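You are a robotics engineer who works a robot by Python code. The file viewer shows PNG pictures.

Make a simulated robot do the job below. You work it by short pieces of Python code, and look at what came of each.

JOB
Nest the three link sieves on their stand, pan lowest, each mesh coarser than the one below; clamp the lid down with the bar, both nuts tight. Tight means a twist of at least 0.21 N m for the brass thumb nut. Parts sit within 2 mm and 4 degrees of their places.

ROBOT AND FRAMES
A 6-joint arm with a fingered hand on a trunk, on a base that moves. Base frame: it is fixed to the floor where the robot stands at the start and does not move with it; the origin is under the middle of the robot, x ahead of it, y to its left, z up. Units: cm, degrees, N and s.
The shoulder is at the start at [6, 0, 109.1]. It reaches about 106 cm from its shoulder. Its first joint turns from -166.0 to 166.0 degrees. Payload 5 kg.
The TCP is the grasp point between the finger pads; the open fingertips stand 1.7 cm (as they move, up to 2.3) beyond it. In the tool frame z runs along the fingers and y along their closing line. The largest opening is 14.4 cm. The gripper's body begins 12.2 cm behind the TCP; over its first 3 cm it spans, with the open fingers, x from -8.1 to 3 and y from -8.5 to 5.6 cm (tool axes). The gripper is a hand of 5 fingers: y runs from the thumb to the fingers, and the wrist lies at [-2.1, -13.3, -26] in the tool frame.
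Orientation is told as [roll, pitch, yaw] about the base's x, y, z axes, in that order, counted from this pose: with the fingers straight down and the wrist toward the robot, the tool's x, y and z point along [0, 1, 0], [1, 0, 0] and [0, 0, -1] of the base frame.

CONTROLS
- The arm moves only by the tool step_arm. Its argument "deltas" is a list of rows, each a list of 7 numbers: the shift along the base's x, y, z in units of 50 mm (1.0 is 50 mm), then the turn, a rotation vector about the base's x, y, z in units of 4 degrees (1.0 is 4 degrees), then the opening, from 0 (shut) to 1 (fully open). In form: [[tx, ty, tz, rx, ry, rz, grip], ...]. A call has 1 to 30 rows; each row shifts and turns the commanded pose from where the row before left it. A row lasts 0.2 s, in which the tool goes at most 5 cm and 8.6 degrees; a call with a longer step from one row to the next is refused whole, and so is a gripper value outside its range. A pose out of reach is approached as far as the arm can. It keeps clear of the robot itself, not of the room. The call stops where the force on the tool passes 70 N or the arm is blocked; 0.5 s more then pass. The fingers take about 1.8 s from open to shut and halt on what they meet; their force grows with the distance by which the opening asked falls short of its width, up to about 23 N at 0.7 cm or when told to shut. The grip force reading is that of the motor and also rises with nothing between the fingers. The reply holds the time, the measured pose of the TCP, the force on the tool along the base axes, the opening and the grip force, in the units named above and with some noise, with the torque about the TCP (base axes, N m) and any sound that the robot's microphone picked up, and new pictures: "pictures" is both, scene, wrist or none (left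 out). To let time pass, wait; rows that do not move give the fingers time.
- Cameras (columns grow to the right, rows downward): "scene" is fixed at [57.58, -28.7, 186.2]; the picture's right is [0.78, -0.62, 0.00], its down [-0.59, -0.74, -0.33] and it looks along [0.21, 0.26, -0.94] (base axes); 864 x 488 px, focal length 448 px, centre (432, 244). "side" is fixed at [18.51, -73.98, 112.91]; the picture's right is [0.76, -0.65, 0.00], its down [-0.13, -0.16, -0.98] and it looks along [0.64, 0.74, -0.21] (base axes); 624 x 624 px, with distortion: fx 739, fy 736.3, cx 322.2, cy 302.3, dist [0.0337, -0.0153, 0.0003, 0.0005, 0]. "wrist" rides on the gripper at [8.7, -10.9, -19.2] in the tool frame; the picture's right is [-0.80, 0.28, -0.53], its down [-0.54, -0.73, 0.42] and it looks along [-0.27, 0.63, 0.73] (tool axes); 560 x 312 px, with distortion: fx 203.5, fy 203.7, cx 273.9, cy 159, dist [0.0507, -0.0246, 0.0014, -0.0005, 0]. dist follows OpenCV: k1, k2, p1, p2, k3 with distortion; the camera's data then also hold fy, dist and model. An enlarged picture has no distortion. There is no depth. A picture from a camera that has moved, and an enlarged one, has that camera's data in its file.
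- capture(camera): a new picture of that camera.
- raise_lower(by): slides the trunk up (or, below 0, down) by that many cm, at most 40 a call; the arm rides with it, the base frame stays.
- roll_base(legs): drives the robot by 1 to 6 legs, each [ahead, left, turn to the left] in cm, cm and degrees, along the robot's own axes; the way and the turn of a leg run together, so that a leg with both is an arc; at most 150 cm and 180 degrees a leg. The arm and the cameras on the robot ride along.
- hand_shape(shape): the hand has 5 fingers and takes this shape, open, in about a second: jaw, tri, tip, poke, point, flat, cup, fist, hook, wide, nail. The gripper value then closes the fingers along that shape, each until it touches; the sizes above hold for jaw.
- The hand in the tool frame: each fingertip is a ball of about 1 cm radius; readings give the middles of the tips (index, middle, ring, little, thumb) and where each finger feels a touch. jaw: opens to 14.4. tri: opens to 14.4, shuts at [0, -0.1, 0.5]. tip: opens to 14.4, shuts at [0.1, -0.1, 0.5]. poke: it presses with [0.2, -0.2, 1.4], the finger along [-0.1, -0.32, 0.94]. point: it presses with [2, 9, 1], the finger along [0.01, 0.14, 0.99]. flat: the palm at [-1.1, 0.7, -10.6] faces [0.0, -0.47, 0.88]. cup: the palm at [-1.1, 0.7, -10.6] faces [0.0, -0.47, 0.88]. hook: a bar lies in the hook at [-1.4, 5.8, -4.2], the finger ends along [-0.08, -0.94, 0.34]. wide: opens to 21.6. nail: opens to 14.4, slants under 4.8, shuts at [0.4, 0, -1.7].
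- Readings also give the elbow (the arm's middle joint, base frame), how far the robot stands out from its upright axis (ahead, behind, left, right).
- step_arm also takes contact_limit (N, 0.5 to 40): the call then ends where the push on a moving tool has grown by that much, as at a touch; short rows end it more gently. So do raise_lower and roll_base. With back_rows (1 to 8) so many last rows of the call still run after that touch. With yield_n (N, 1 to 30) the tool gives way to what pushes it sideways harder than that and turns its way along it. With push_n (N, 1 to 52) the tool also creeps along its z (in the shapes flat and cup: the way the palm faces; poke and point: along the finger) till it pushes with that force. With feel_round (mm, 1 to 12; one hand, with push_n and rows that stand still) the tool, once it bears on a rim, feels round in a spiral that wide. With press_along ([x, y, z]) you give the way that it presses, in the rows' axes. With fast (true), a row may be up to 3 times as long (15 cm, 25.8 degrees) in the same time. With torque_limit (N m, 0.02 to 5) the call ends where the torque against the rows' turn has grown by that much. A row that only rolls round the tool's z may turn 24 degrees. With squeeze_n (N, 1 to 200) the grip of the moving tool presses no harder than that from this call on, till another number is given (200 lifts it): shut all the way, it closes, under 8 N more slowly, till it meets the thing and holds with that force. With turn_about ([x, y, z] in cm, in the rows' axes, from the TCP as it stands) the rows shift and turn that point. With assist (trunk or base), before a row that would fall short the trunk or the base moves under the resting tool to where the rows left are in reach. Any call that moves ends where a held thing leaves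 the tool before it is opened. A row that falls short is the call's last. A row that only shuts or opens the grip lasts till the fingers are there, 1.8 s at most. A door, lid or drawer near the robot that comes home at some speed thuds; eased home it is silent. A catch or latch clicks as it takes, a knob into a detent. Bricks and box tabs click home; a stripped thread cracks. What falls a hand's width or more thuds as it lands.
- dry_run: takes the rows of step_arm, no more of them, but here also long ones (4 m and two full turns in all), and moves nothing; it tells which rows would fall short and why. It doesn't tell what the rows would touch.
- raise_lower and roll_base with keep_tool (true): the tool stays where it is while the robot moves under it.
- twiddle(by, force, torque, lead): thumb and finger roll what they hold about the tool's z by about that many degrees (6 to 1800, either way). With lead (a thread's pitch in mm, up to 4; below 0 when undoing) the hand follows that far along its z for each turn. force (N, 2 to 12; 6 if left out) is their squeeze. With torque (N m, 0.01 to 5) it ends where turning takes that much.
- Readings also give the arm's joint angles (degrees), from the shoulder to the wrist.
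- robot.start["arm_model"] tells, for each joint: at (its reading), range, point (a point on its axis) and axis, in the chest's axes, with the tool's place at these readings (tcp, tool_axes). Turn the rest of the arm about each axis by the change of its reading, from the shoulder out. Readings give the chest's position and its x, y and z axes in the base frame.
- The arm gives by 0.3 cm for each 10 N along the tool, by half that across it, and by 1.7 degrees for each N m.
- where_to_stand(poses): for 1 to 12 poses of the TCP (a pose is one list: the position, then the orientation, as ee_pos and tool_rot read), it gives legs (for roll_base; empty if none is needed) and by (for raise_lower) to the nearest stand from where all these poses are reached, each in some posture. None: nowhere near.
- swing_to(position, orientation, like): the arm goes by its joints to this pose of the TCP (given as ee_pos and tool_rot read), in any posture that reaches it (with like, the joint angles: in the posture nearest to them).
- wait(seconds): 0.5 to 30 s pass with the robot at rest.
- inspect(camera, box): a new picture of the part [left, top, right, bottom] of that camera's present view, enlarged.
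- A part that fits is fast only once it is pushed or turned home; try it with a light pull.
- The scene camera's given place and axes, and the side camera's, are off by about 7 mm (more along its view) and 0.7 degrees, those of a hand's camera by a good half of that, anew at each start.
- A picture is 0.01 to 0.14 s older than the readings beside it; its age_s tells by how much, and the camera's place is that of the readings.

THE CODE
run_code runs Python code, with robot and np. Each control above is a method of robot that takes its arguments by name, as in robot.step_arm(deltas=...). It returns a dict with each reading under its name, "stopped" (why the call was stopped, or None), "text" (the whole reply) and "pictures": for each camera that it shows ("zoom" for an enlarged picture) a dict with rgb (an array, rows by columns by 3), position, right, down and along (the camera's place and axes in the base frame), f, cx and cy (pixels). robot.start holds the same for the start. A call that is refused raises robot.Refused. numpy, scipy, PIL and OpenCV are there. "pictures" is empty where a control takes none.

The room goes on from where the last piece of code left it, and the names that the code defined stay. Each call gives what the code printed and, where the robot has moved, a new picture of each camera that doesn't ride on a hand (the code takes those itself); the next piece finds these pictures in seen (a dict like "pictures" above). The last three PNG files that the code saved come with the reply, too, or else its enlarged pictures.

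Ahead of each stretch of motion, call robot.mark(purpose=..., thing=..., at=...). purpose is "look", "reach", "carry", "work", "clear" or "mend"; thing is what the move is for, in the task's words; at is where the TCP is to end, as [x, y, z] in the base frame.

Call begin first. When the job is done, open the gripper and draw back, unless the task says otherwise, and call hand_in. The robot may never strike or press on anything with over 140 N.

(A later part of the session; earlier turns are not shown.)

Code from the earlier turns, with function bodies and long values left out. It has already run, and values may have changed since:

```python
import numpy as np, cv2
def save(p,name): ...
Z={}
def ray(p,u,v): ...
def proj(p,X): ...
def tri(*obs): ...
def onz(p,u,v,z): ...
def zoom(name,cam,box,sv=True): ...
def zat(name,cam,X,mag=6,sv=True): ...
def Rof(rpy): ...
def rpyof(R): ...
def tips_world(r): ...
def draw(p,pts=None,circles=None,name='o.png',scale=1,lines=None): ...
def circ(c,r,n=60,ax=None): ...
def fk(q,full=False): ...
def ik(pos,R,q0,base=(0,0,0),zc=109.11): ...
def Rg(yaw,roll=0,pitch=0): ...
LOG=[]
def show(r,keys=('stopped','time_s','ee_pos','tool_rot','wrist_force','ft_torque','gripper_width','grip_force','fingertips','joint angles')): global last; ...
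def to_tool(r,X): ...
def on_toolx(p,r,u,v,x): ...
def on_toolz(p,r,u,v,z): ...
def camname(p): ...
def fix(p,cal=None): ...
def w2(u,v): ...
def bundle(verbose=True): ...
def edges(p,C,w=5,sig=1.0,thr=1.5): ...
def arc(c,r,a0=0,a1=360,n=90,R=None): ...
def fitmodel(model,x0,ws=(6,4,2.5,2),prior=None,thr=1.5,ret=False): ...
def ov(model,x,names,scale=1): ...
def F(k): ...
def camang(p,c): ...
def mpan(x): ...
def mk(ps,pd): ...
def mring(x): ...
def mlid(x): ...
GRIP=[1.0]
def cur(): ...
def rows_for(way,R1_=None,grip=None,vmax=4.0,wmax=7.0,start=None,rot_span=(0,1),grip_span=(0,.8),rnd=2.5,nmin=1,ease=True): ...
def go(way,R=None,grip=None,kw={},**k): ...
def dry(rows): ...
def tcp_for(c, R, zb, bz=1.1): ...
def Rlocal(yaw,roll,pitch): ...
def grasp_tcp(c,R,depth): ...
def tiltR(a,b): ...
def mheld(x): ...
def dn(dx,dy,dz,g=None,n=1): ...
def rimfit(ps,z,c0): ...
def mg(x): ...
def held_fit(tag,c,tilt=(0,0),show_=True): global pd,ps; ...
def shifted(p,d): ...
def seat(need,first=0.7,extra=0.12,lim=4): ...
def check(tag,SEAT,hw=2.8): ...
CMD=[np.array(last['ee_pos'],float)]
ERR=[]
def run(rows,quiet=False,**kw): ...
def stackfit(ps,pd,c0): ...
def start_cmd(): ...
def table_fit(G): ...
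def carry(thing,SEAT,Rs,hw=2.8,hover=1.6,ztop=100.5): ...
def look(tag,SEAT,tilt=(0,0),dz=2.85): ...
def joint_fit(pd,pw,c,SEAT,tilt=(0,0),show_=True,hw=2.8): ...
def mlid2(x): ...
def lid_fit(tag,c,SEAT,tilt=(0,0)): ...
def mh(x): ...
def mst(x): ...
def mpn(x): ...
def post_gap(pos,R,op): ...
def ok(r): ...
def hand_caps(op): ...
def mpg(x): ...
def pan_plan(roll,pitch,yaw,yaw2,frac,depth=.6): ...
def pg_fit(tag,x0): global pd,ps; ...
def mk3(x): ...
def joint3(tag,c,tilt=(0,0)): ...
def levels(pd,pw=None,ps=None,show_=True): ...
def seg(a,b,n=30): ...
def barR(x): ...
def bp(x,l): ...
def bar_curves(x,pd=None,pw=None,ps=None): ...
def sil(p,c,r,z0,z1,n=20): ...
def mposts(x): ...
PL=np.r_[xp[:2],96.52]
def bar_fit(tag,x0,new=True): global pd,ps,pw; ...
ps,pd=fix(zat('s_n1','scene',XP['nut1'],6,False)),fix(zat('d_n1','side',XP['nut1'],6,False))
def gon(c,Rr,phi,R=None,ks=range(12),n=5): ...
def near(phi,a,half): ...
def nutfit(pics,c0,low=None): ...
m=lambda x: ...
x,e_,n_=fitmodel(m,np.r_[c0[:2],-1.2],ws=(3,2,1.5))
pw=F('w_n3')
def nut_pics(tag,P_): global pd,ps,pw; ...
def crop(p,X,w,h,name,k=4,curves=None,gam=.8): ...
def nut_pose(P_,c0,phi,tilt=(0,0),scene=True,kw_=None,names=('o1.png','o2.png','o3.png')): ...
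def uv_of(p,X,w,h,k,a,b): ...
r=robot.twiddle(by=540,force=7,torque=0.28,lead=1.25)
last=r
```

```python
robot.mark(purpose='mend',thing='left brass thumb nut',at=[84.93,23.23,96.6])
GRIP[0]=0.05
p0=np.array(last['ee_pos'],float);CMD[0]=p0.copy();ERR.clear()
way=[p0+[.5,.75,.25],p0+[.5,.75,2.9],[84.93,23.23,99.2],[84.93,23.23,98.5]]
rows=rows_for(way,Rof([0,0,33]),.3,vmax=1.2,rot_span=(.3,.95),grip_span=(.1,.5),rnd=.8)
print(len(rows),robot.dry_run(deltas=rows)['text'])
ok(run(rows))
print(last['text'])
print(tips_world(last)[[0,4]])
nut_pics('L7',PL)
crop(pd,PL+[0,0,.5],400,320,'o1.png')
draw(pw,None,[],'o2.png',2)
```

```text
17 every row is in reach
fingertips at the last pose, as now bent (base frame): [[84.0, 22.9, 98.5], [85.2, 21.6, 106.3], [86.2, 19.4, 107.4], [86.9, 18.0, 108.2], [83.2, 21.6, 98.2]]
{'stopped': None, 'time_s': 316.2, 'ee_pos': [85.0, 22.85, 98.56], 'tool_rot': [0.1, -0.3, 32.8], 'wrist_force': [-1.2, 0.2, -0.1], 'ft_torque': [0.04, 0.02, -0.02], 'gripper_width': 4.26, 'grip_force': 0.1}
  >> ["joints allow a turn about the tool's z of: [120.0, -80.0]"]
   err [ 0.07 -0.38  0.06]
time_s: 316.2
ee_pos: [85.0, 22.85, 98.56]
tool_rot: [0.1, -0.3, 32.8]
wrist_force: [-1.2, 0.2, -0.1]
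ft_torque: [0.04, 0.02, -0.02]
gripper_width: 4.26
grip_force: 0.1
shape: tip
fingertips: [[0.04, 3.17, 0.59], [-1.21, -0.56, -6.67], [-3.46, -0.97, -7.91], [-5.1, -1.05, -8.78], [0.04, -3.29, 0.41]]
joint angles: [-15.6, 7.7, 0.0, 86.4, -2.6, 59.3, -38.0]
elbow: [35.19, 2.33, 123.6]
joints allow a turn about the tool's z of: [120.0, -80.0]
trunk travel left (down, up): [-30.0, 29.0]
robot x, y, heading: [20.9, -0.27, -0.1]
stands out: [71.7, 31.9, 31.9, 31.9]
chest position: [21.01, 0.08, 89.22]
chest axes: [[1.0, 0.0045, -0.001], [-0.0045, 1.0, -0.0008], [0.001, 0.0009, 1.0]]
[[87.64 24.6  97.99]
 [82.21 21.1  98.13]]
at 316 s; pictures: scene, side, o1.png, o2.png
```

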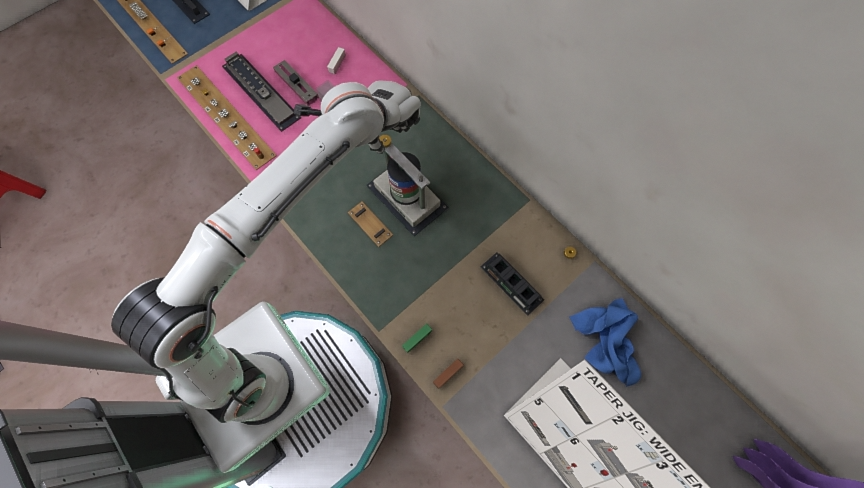

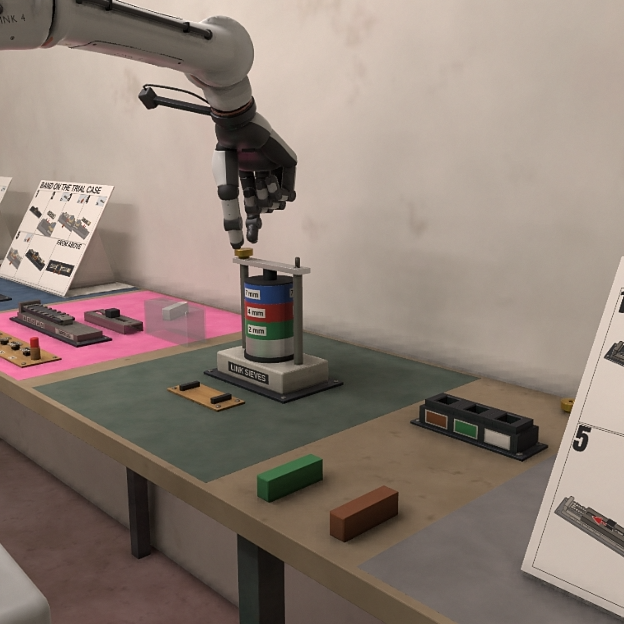

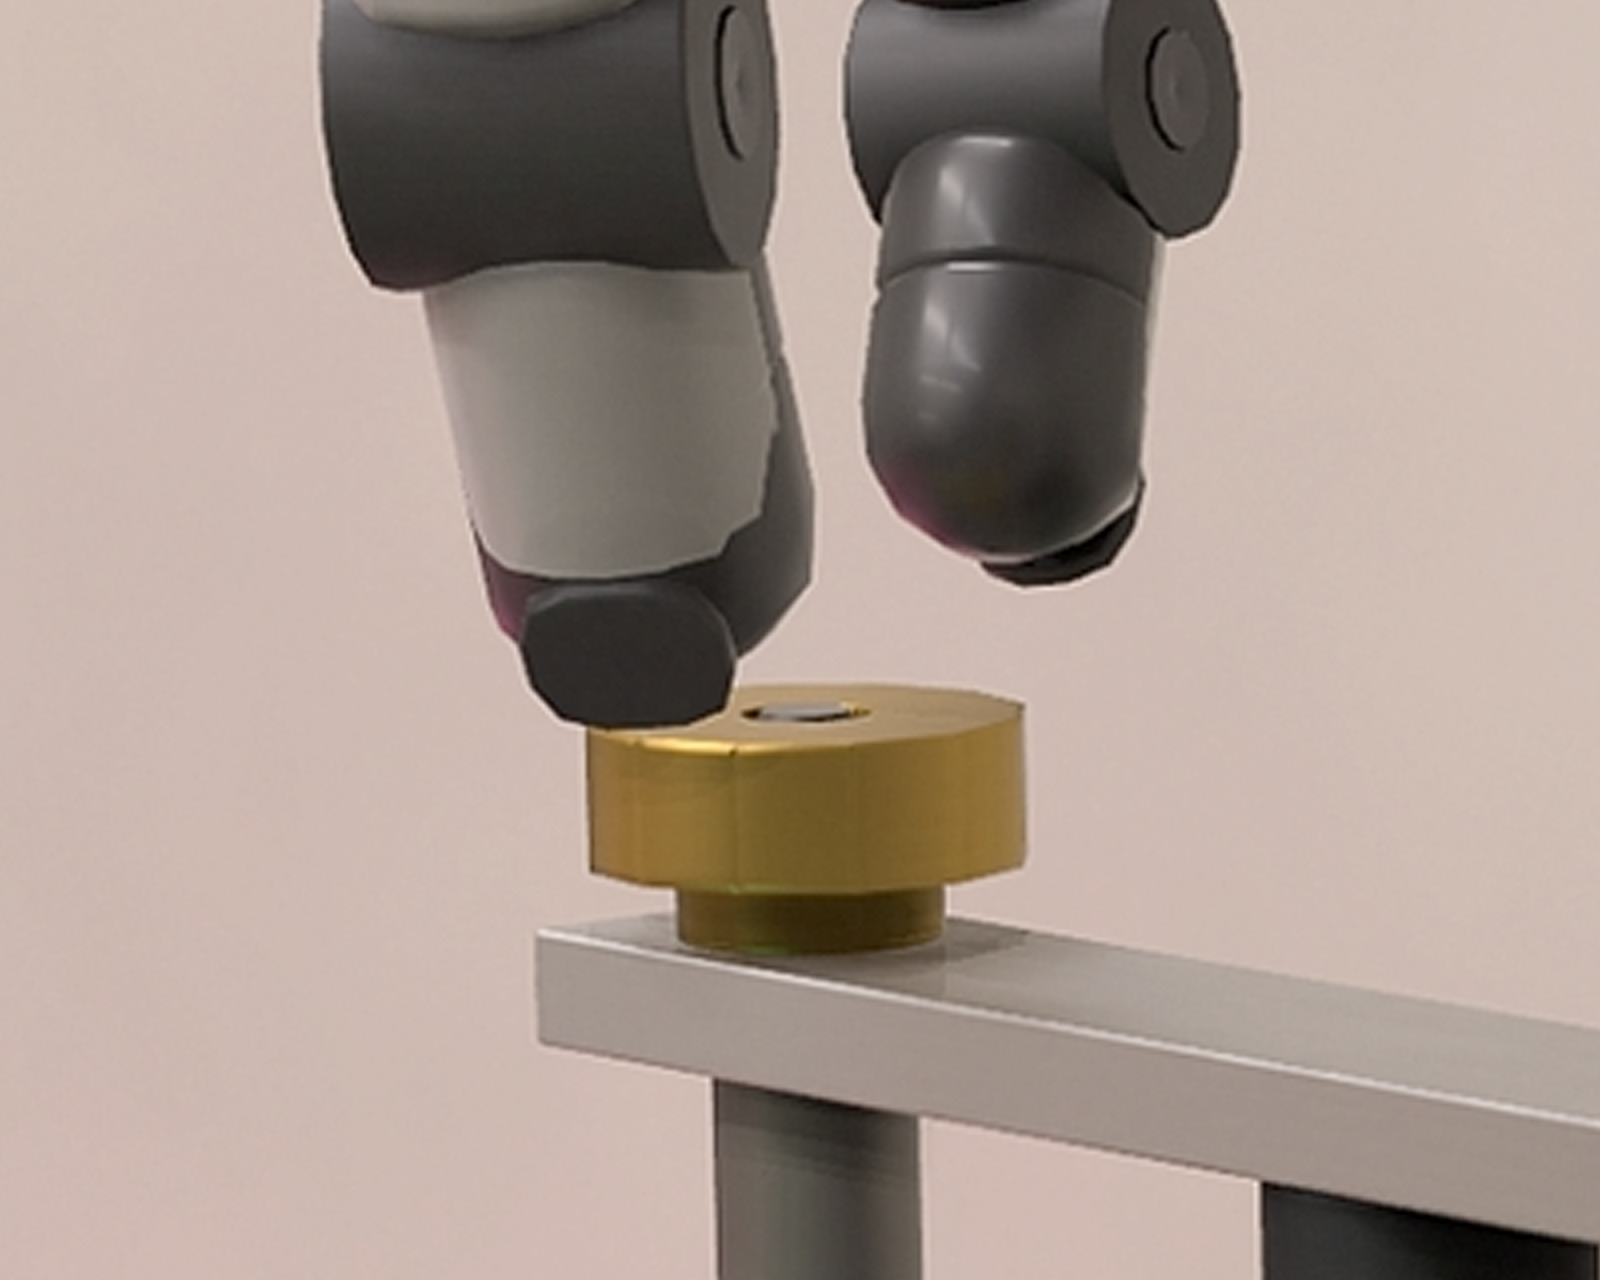

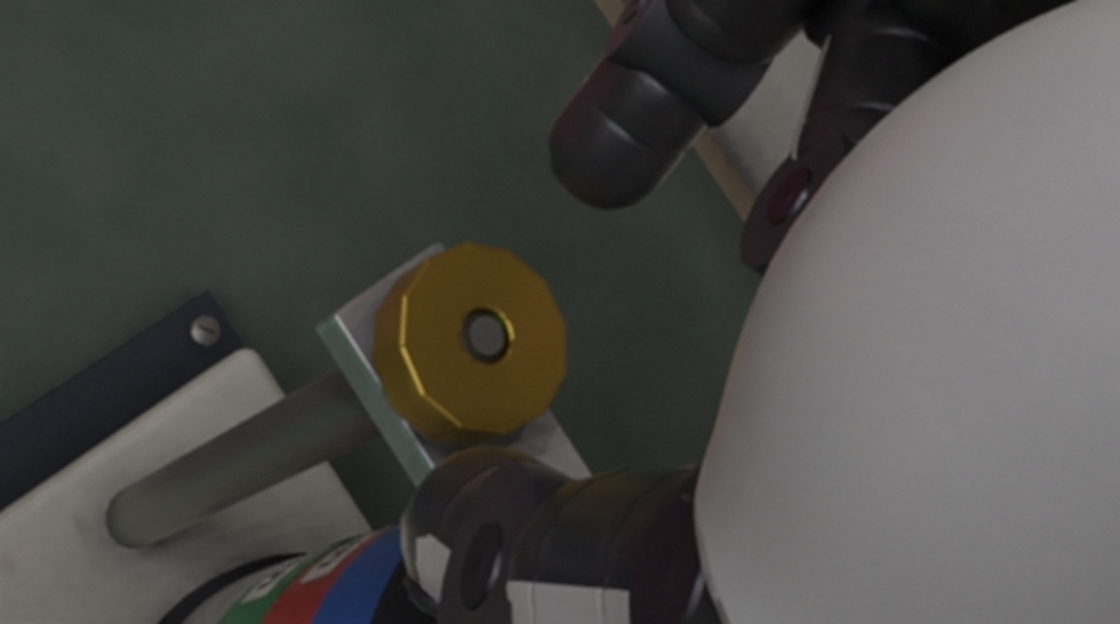

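```python
print(pw['rgb'].shape)
print('PL in wrist zoom',proj(pw,PL)[0]*2)
print('stud from wrist', onz(pw,np.array([487,335])/2,96.5))
x,d=nut_pose(PL,PL+[0,0,-.03],10,scene=True)
phiL=x[5]
```

```text
(312, 560, 3)
PL in wrist zoom [485.21 339.57]
Traceback (most recent call last):
  File "code97", line 3, in <module>
    print('stud from wrist', onz(pw,np.array([487,335])/2,96.5))
                             ~~~^^^^^^^^^^^^^^^^^^^^^^^^^^^^^^^
TypeError: onz() missing 1 required positional argument: 'z'
at 316 s; pictures: none, as the robot has not moved
```

```python
print('stud from wrist', onz(pw,487/2,335/2,96.5))
x,d=nut_pose(PL,PL+[0,0,-.03],10,scene=True)
phiL=x[5]
```

```text
stud from wrist [85.01 23.27 96.5 ]
nut [84.92 23.2  96.53  0.51 -0.34  7.57 -0.05 -0.09] 0.26 301
bore mouth - stud top [-0.01 -0.02 -1.47]
at 316 s; pictures: o1.png, o2.png, o3.png
```

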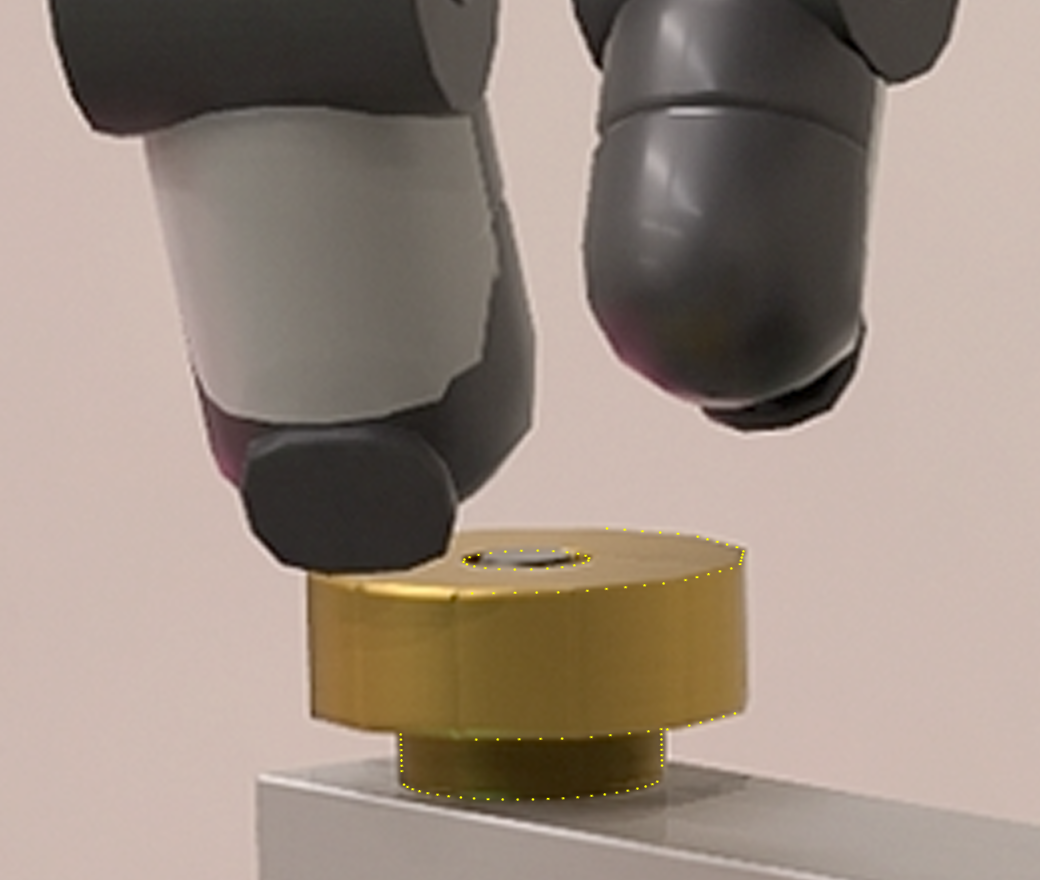

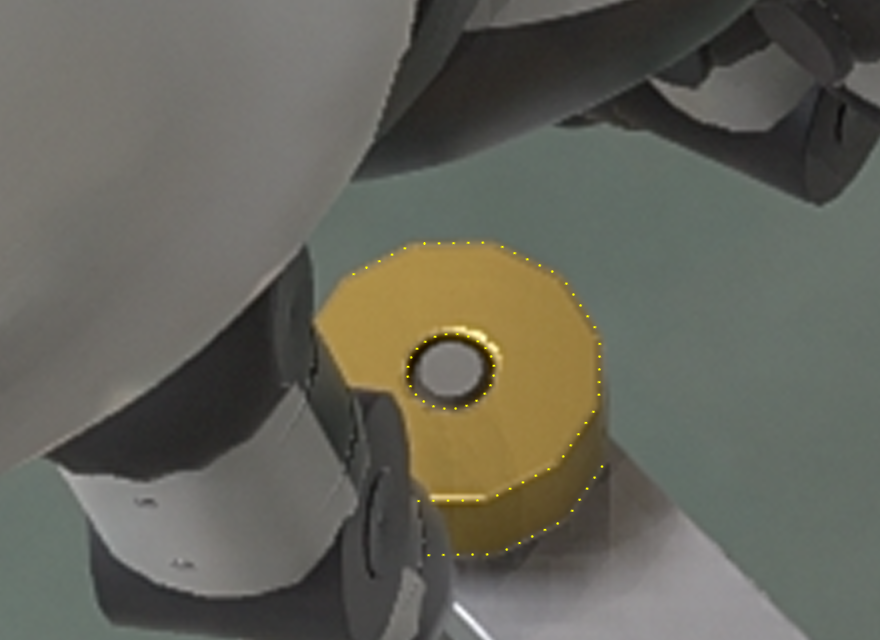

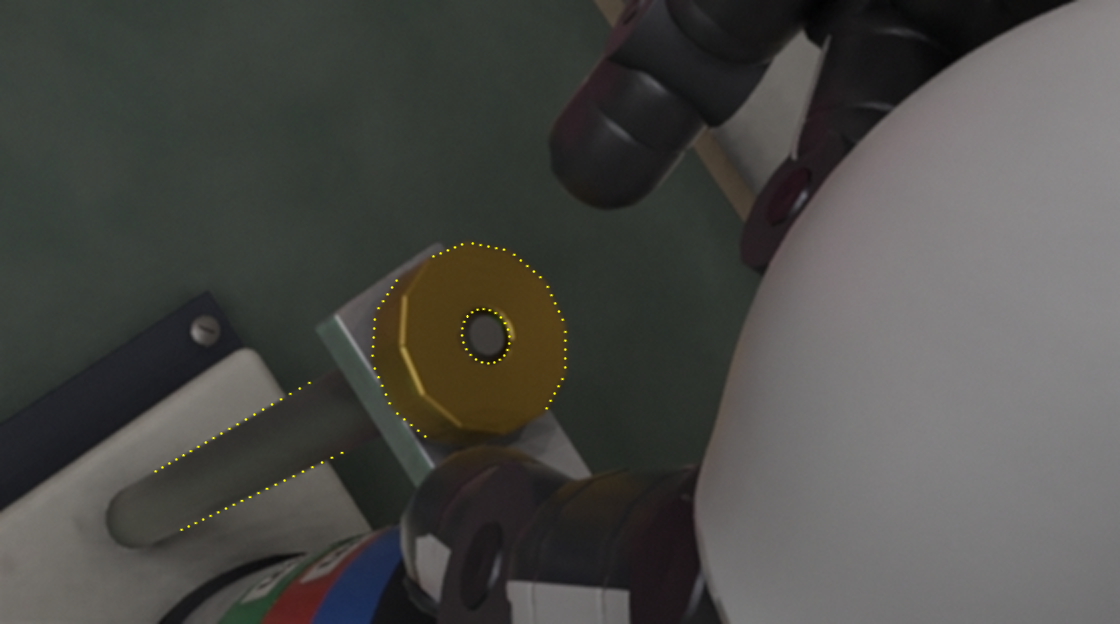

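```python
robot.mark(purpose='work',thing='left brass thumb nut',at=[84.97,23.27,96.6])
T=np.array([84.97,23.27,96.6]);d=T-np.array(last['ee_pos'])
ok(run(dn(d[0]*.8,d[1]*.8,-.5)+dn(d[0]*.2,d[1]*.2,d[2]+.5,n=3),contact_limit=4))
print(tips_world(last)[[0,4]])
```

```text
{'stopped': None, 'time_s': 317.5, 'ee_pos': [84.86, 23.3, 96.61], 'tool_rot': [0.1, -0.2, 32.7], 'wrist_force': [-0.2, 0.1, 0.3], 'ft_torque': [-0.01, 0.01, 0.0], 'gripper_width': 4.26, 'grip_force': 0.1}
  >> ["joints allow a turn about the tool's z of: [120.0, -90.0]"]
   err [-0.04 -0.35  0.07]
[[87.51 25.05 96.03]
 [82.07 21.56 96.19]]
at 318 s; pictures: scene, side
```

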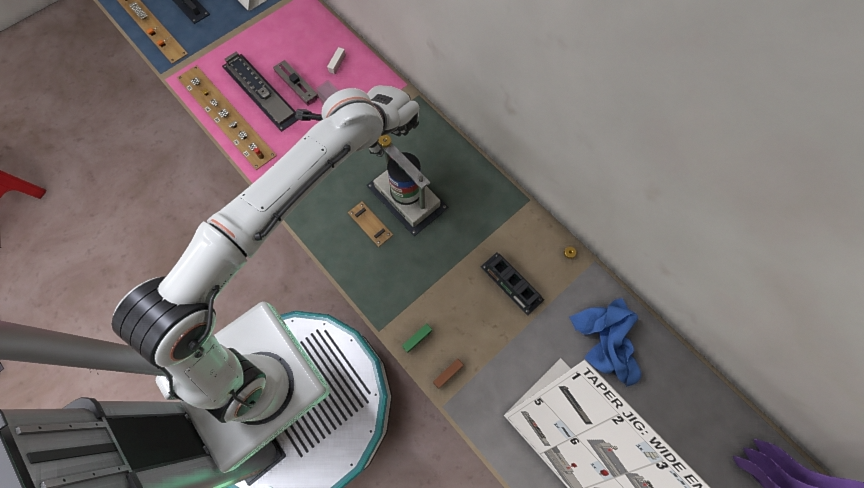

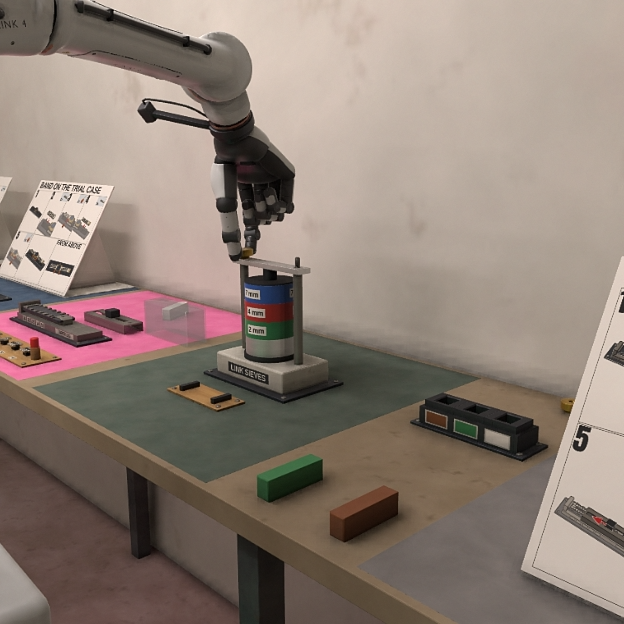

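```python
ok(run([[0,0,0,0,0,0,0]]*4,squeeze_n=200))
print(last['text'])
nut_pics('L8',PL)
crop(pd,PL+[0,0,0],400,320,'o1.png')
draw(pw,None,[],'o2.png',2)
```

```text
{'stopped': None, 'time_s': 319.4, 'ee_pos': [84.85, 23.28, 96.57], 'tool_rot': [0.1, -0.2, 32.7], 'wrist_force': [-1.4, -1.5, 0.9], 'ft_torque': [-0.01, -0.01, 0.0], 'gripper_width': 2.21, 'grip_force': 22.6}
  >> ['mean force: [0.03, -0.53, -0.05]', 'touch: [[0.07, 1.29, 0.64], -, -, -, [-0.03, -1.51, 0.42]]', "joints allow a turn about the tool's z of: [120.0, -90.0]"]
   err [-0.05 -0.37  0.03]
time_s: 319.4
ee_pos: [84.85, 23.28, 96.57]
tool_rot: [0.1, -0.2, 32.7]
wrist_force: [-1.4, -1.5, 0.9]
mean force: [0.03, -0.53, -0.05]
ft_torque: [-0.01, -0.01, 0.0]
gripper_width: 2.21
grip_force: 22.6
shape: tip
fingertips: [[0.11, 1.92, 0.56], [-1.14, -0.43, -7.92], [-3.53, -0.86, -9.0], [-5.14, -0.87, -9.78], [-0.11, -2.27, 0.4]]
touch: [[0.07, 1.29, 0.64], -, -, -, [-0.03, -1.51, 0.42]]
joint angles: [-16.1, 7.8, 0.0, 88.9, -1.6, 56.0, -36.9]
elbow: [35.41, 2.59, 123.7]
joints allow a turn about the tool's z of: [120.0, -90.0]
trunk travel left (down, up): [-30.0, 29.0]
robot x, y, heading: [20.9, -0.27, -0.1]
stands out: [71.7, 31.9, 31.9, 31.9]
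chest position: [20.86, 0.24, 89.19]
chest axes: [[1.0, 0.0045, -0.001], [-0.0045, 1.0, -0.0008], [0.0009, 0.0008, 1.0]]
at 319 s; pictures: scene, side, o1.png, o2.png
```

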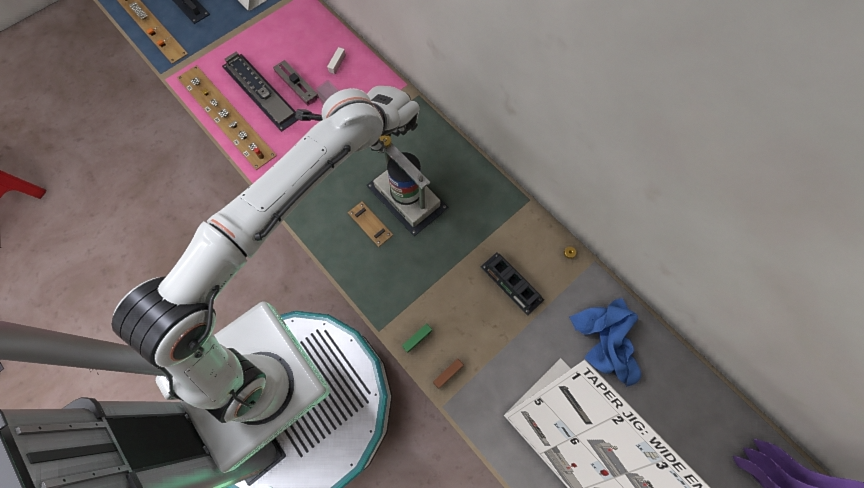

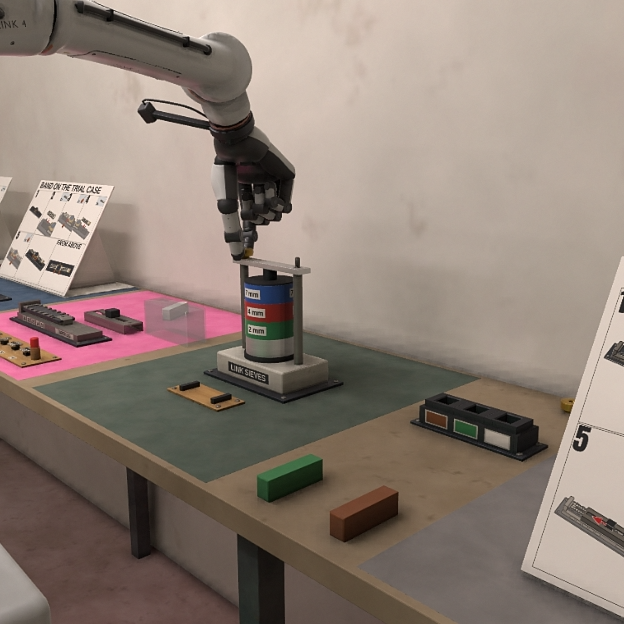

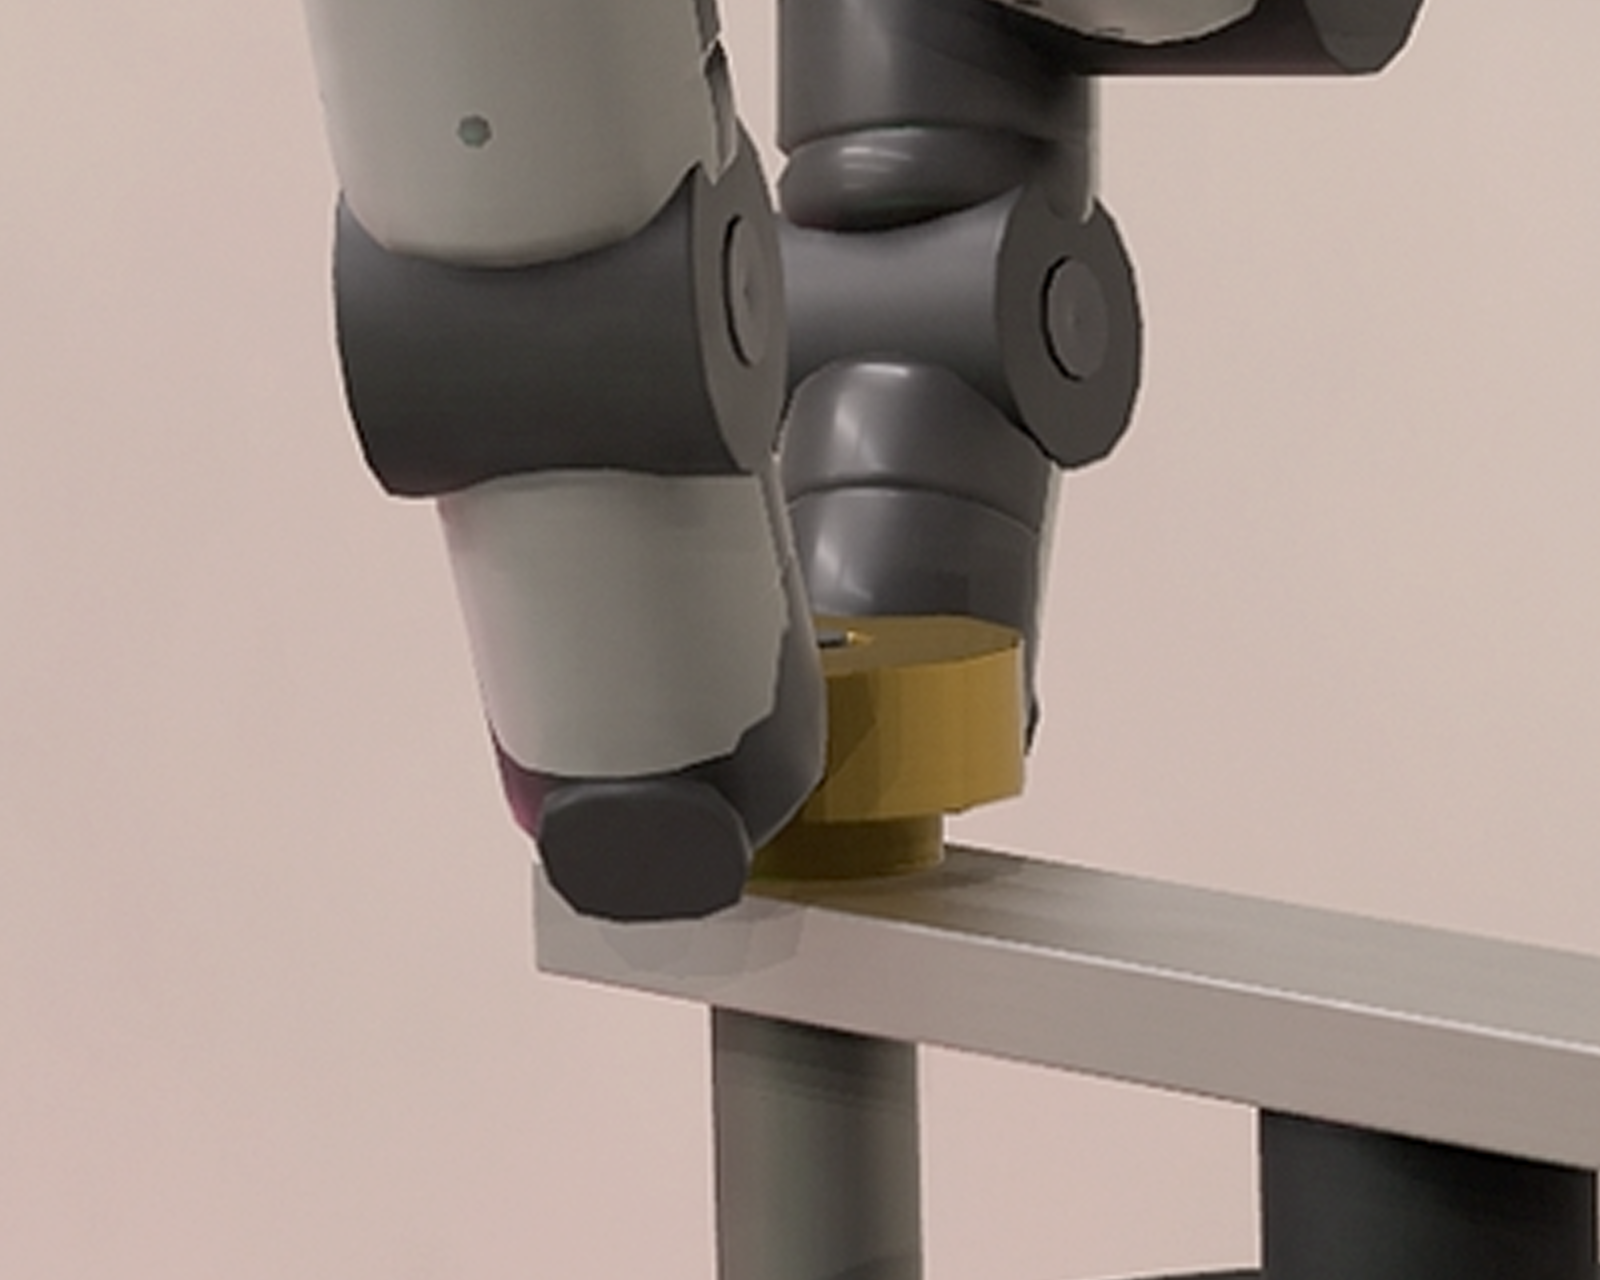

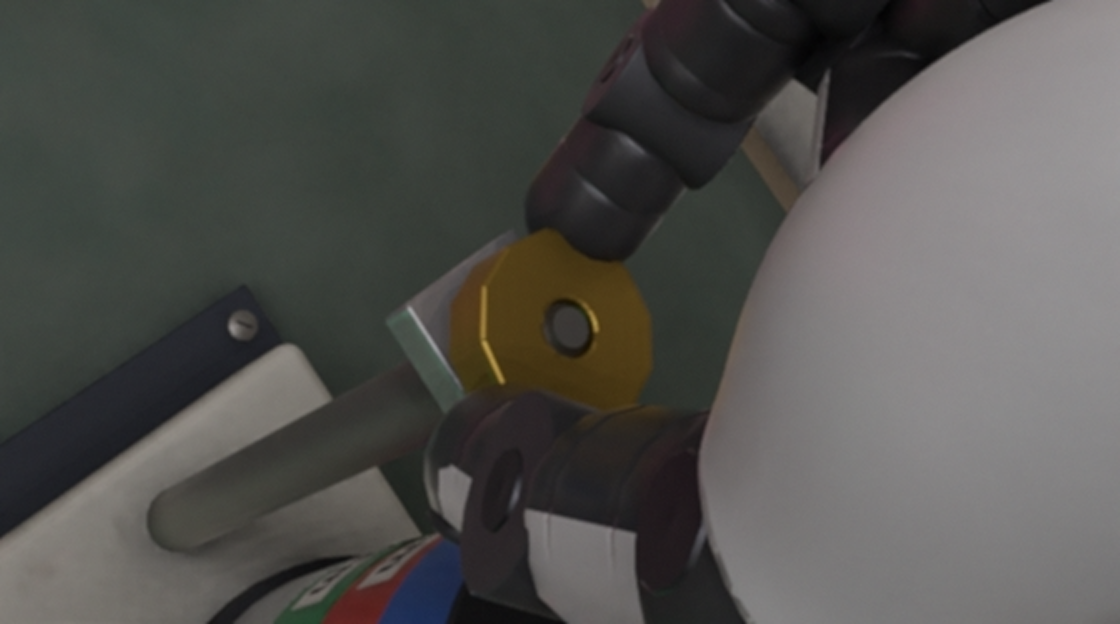

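```python
def tz(n=3):
    v=[]
    r=robot.wait(seconds=.5);v.append(r['ft_torque']);print(r['text'].split('joint angles')[0])
    return r
r=run([[0,0,0,0,0,-2.5/4,0]]*20,torque_limit=.27)
print(last['text'])
nut_pics('L9',PL)
crop(pd,PL+[0,0,0],400,320,'o1.png')
draw(pw,None,[],'o2.png',2)
```

```text
{'stopped': 'stopped in row 8: the torque grew by the amount asked; the commanded pose is now the measured one', 'time_s': 322.0, 'ee_pos': [84.98, 23.42, 96.76], 'tool_rot': [0.2, -0.4, 16.4], 'wrist_force': [-0.1, -0.7, 0.6], 'ft_torque': [-0.02, 0.07, 0.26], 'gripper_width': 1.98, 'grip_force': 23.0}
  >> ['touch: [[0.01, 1.24, 0.49], -, -, -, [-0.2, -1.48, 0.42]]', "joints allow a turn about the tool's z of: [100.0, -100.0]", 'stopped in row 8: the torque grew by the amount asked; the commanded pose is now the measured one']
time_s: 322.0
ee_pos: [84.98, 23.42, 96.76]
tool_rot: [0.2, -0.4, 16.4]
wrist_force: [-0.1, -0.7, 0.6]
ft_torque: [-0.02, 0.07, 0.26]
gripper_width: 1.98
grip_force: 23.0
shape: tip
fingertips: [[0.15, 1.88, 0.46], [-1.2, -0.32, -8.36], [-3.6, -0.61, -9.32], [-5.24, -0.88, -10.06], [-0.47, -2.34, 0.39]]
touch: [[0.01, 1.24, 0.49], -, -, -, [-0.2, -1.48, 0.42]]
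joint angles: [-20.5, 6.1, 0.0, 91.1, -17.5, 53.1, -8.0]
elbow: [34.09, 2.92, 123.84]
joints allow a turn about the tool's z of: [100.0, -100.0]
trunk travel left (down, up): [-30.0, 29.0]
robot x, y, heading: [20.9, -0.28, -0.2]
stands out: [70.7, 31.9, 31.9, 31.9]
chest position: [20.85, 0.24, 89.2]
chest axes: [[1.0, 0.0042, -0.0008], [-0.0042, 1.0, -0.0009], [0.0008, 0.0009, 1.0]]
stopped in row 8: the torque grew by the amount asked; the commanded pose is now the measured one
at 322 s; pictures: scene, side, o1.png, o2.png
```

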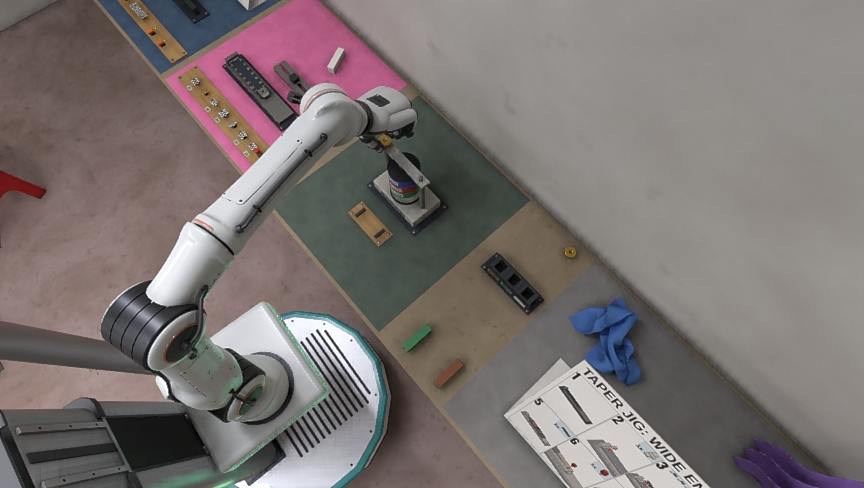

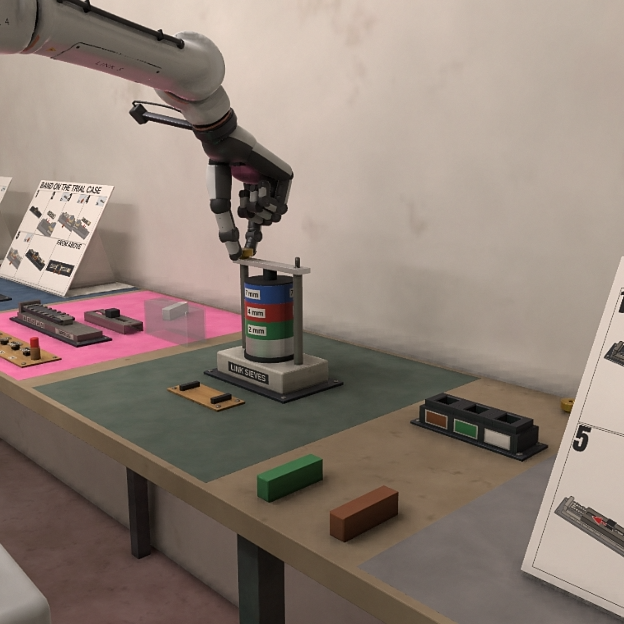

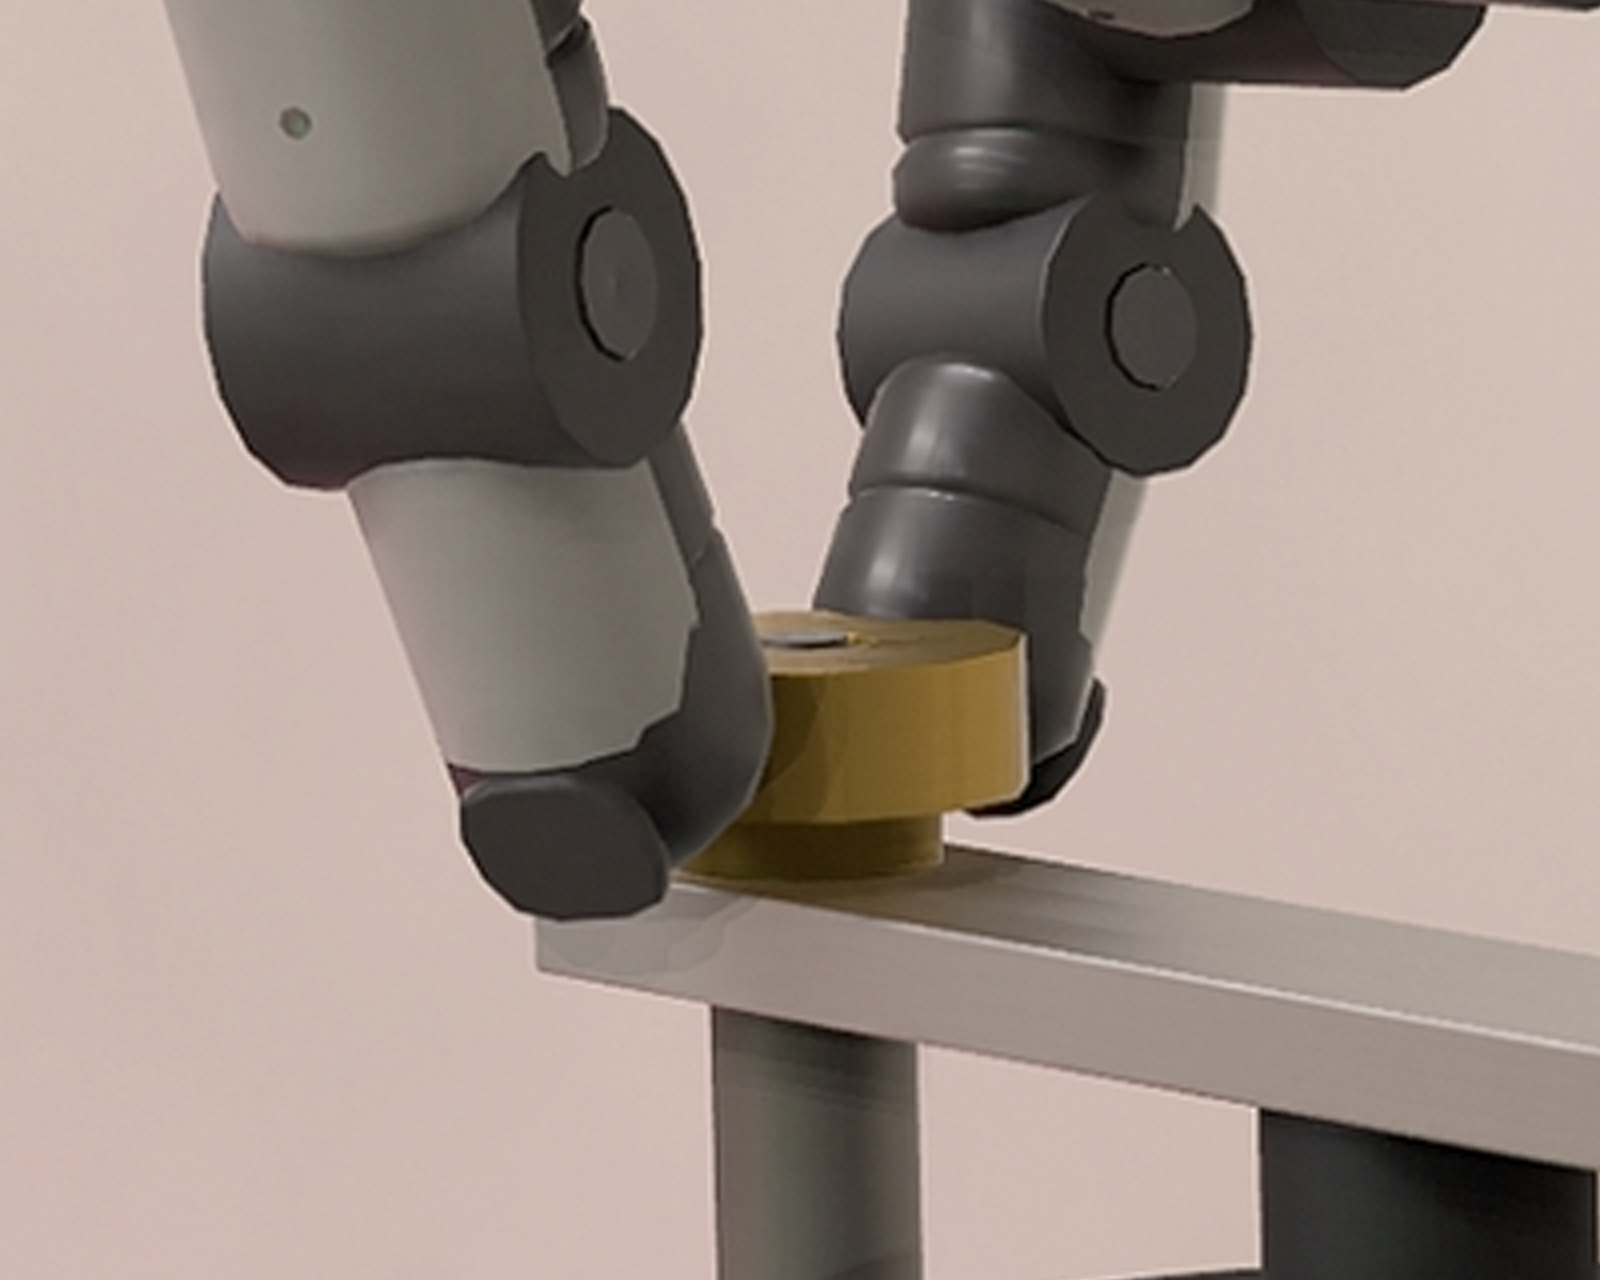

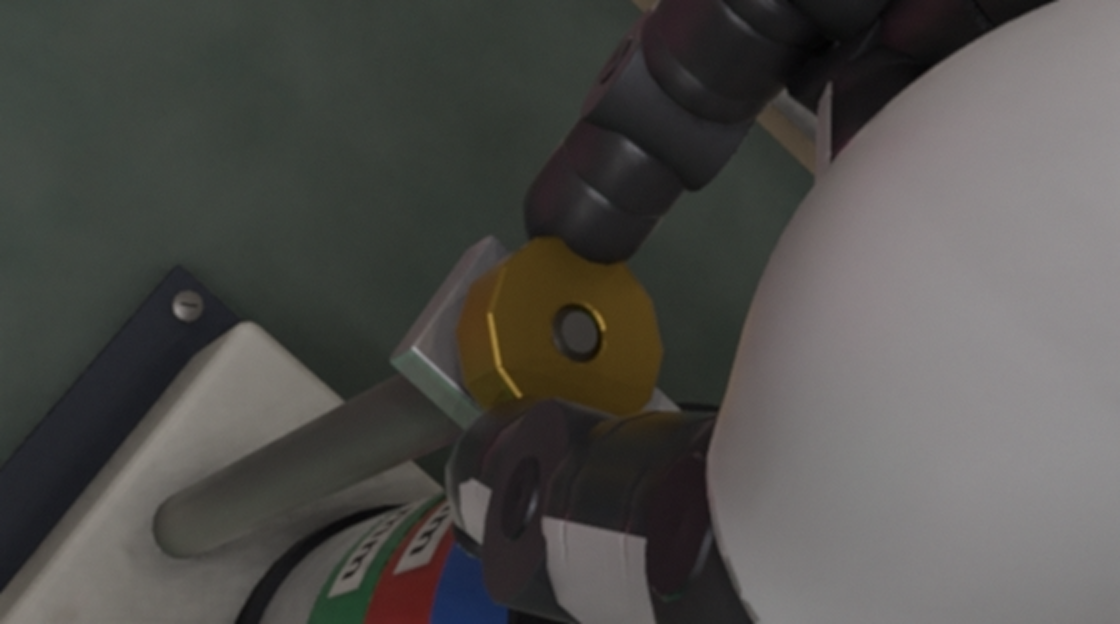

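```python
def nut_ang(tag,P_,c0,phi0):
    pd_=F('d_'+tag);pw_=F('w_'+tag);ps_=F('s_'+tag)
    return pd_,pw_,ps_
from PIL import Image
ims=[]
for t in ('L7','L8','L9'):
    p=fix(Z['s_'+t]);u,v=proj(p,PL)[0];im=Image.fromarray(p['rgb']).crop((int(u-60),int(v-60),int(u+60),int(v+60))).resize((600,600),Image.BICUBIC);ims.append(np.array(im))
ims2=[]
for t in ('L7','L8','L9'):
    p=fix(Z['d_'+t]);u,v=proj(p,PL-[0,0,.6])[0];im=Image.fromarray(p['rgb']).crop((int(u-60),int(v-60),int(u+60),int(v+60))).resize((600,600),Image.BICUBIC);ims2.append(np.array(im))
Image.fromarray(np.vstack([np.hstack(ims),np.hstack(ims2)])).save('o1.png')
r=robot.wait(seconds=.5);print(r['ft_torque'],r['wrist_force'],r.get('mean force'));last=r
```

```text
[-0.02, 0.05, 0.27] [-0.2, -0.8, 0.0] [-1.56, -0.72, 0.41]
at 323 s; pictures: scene, side, o1.png
```

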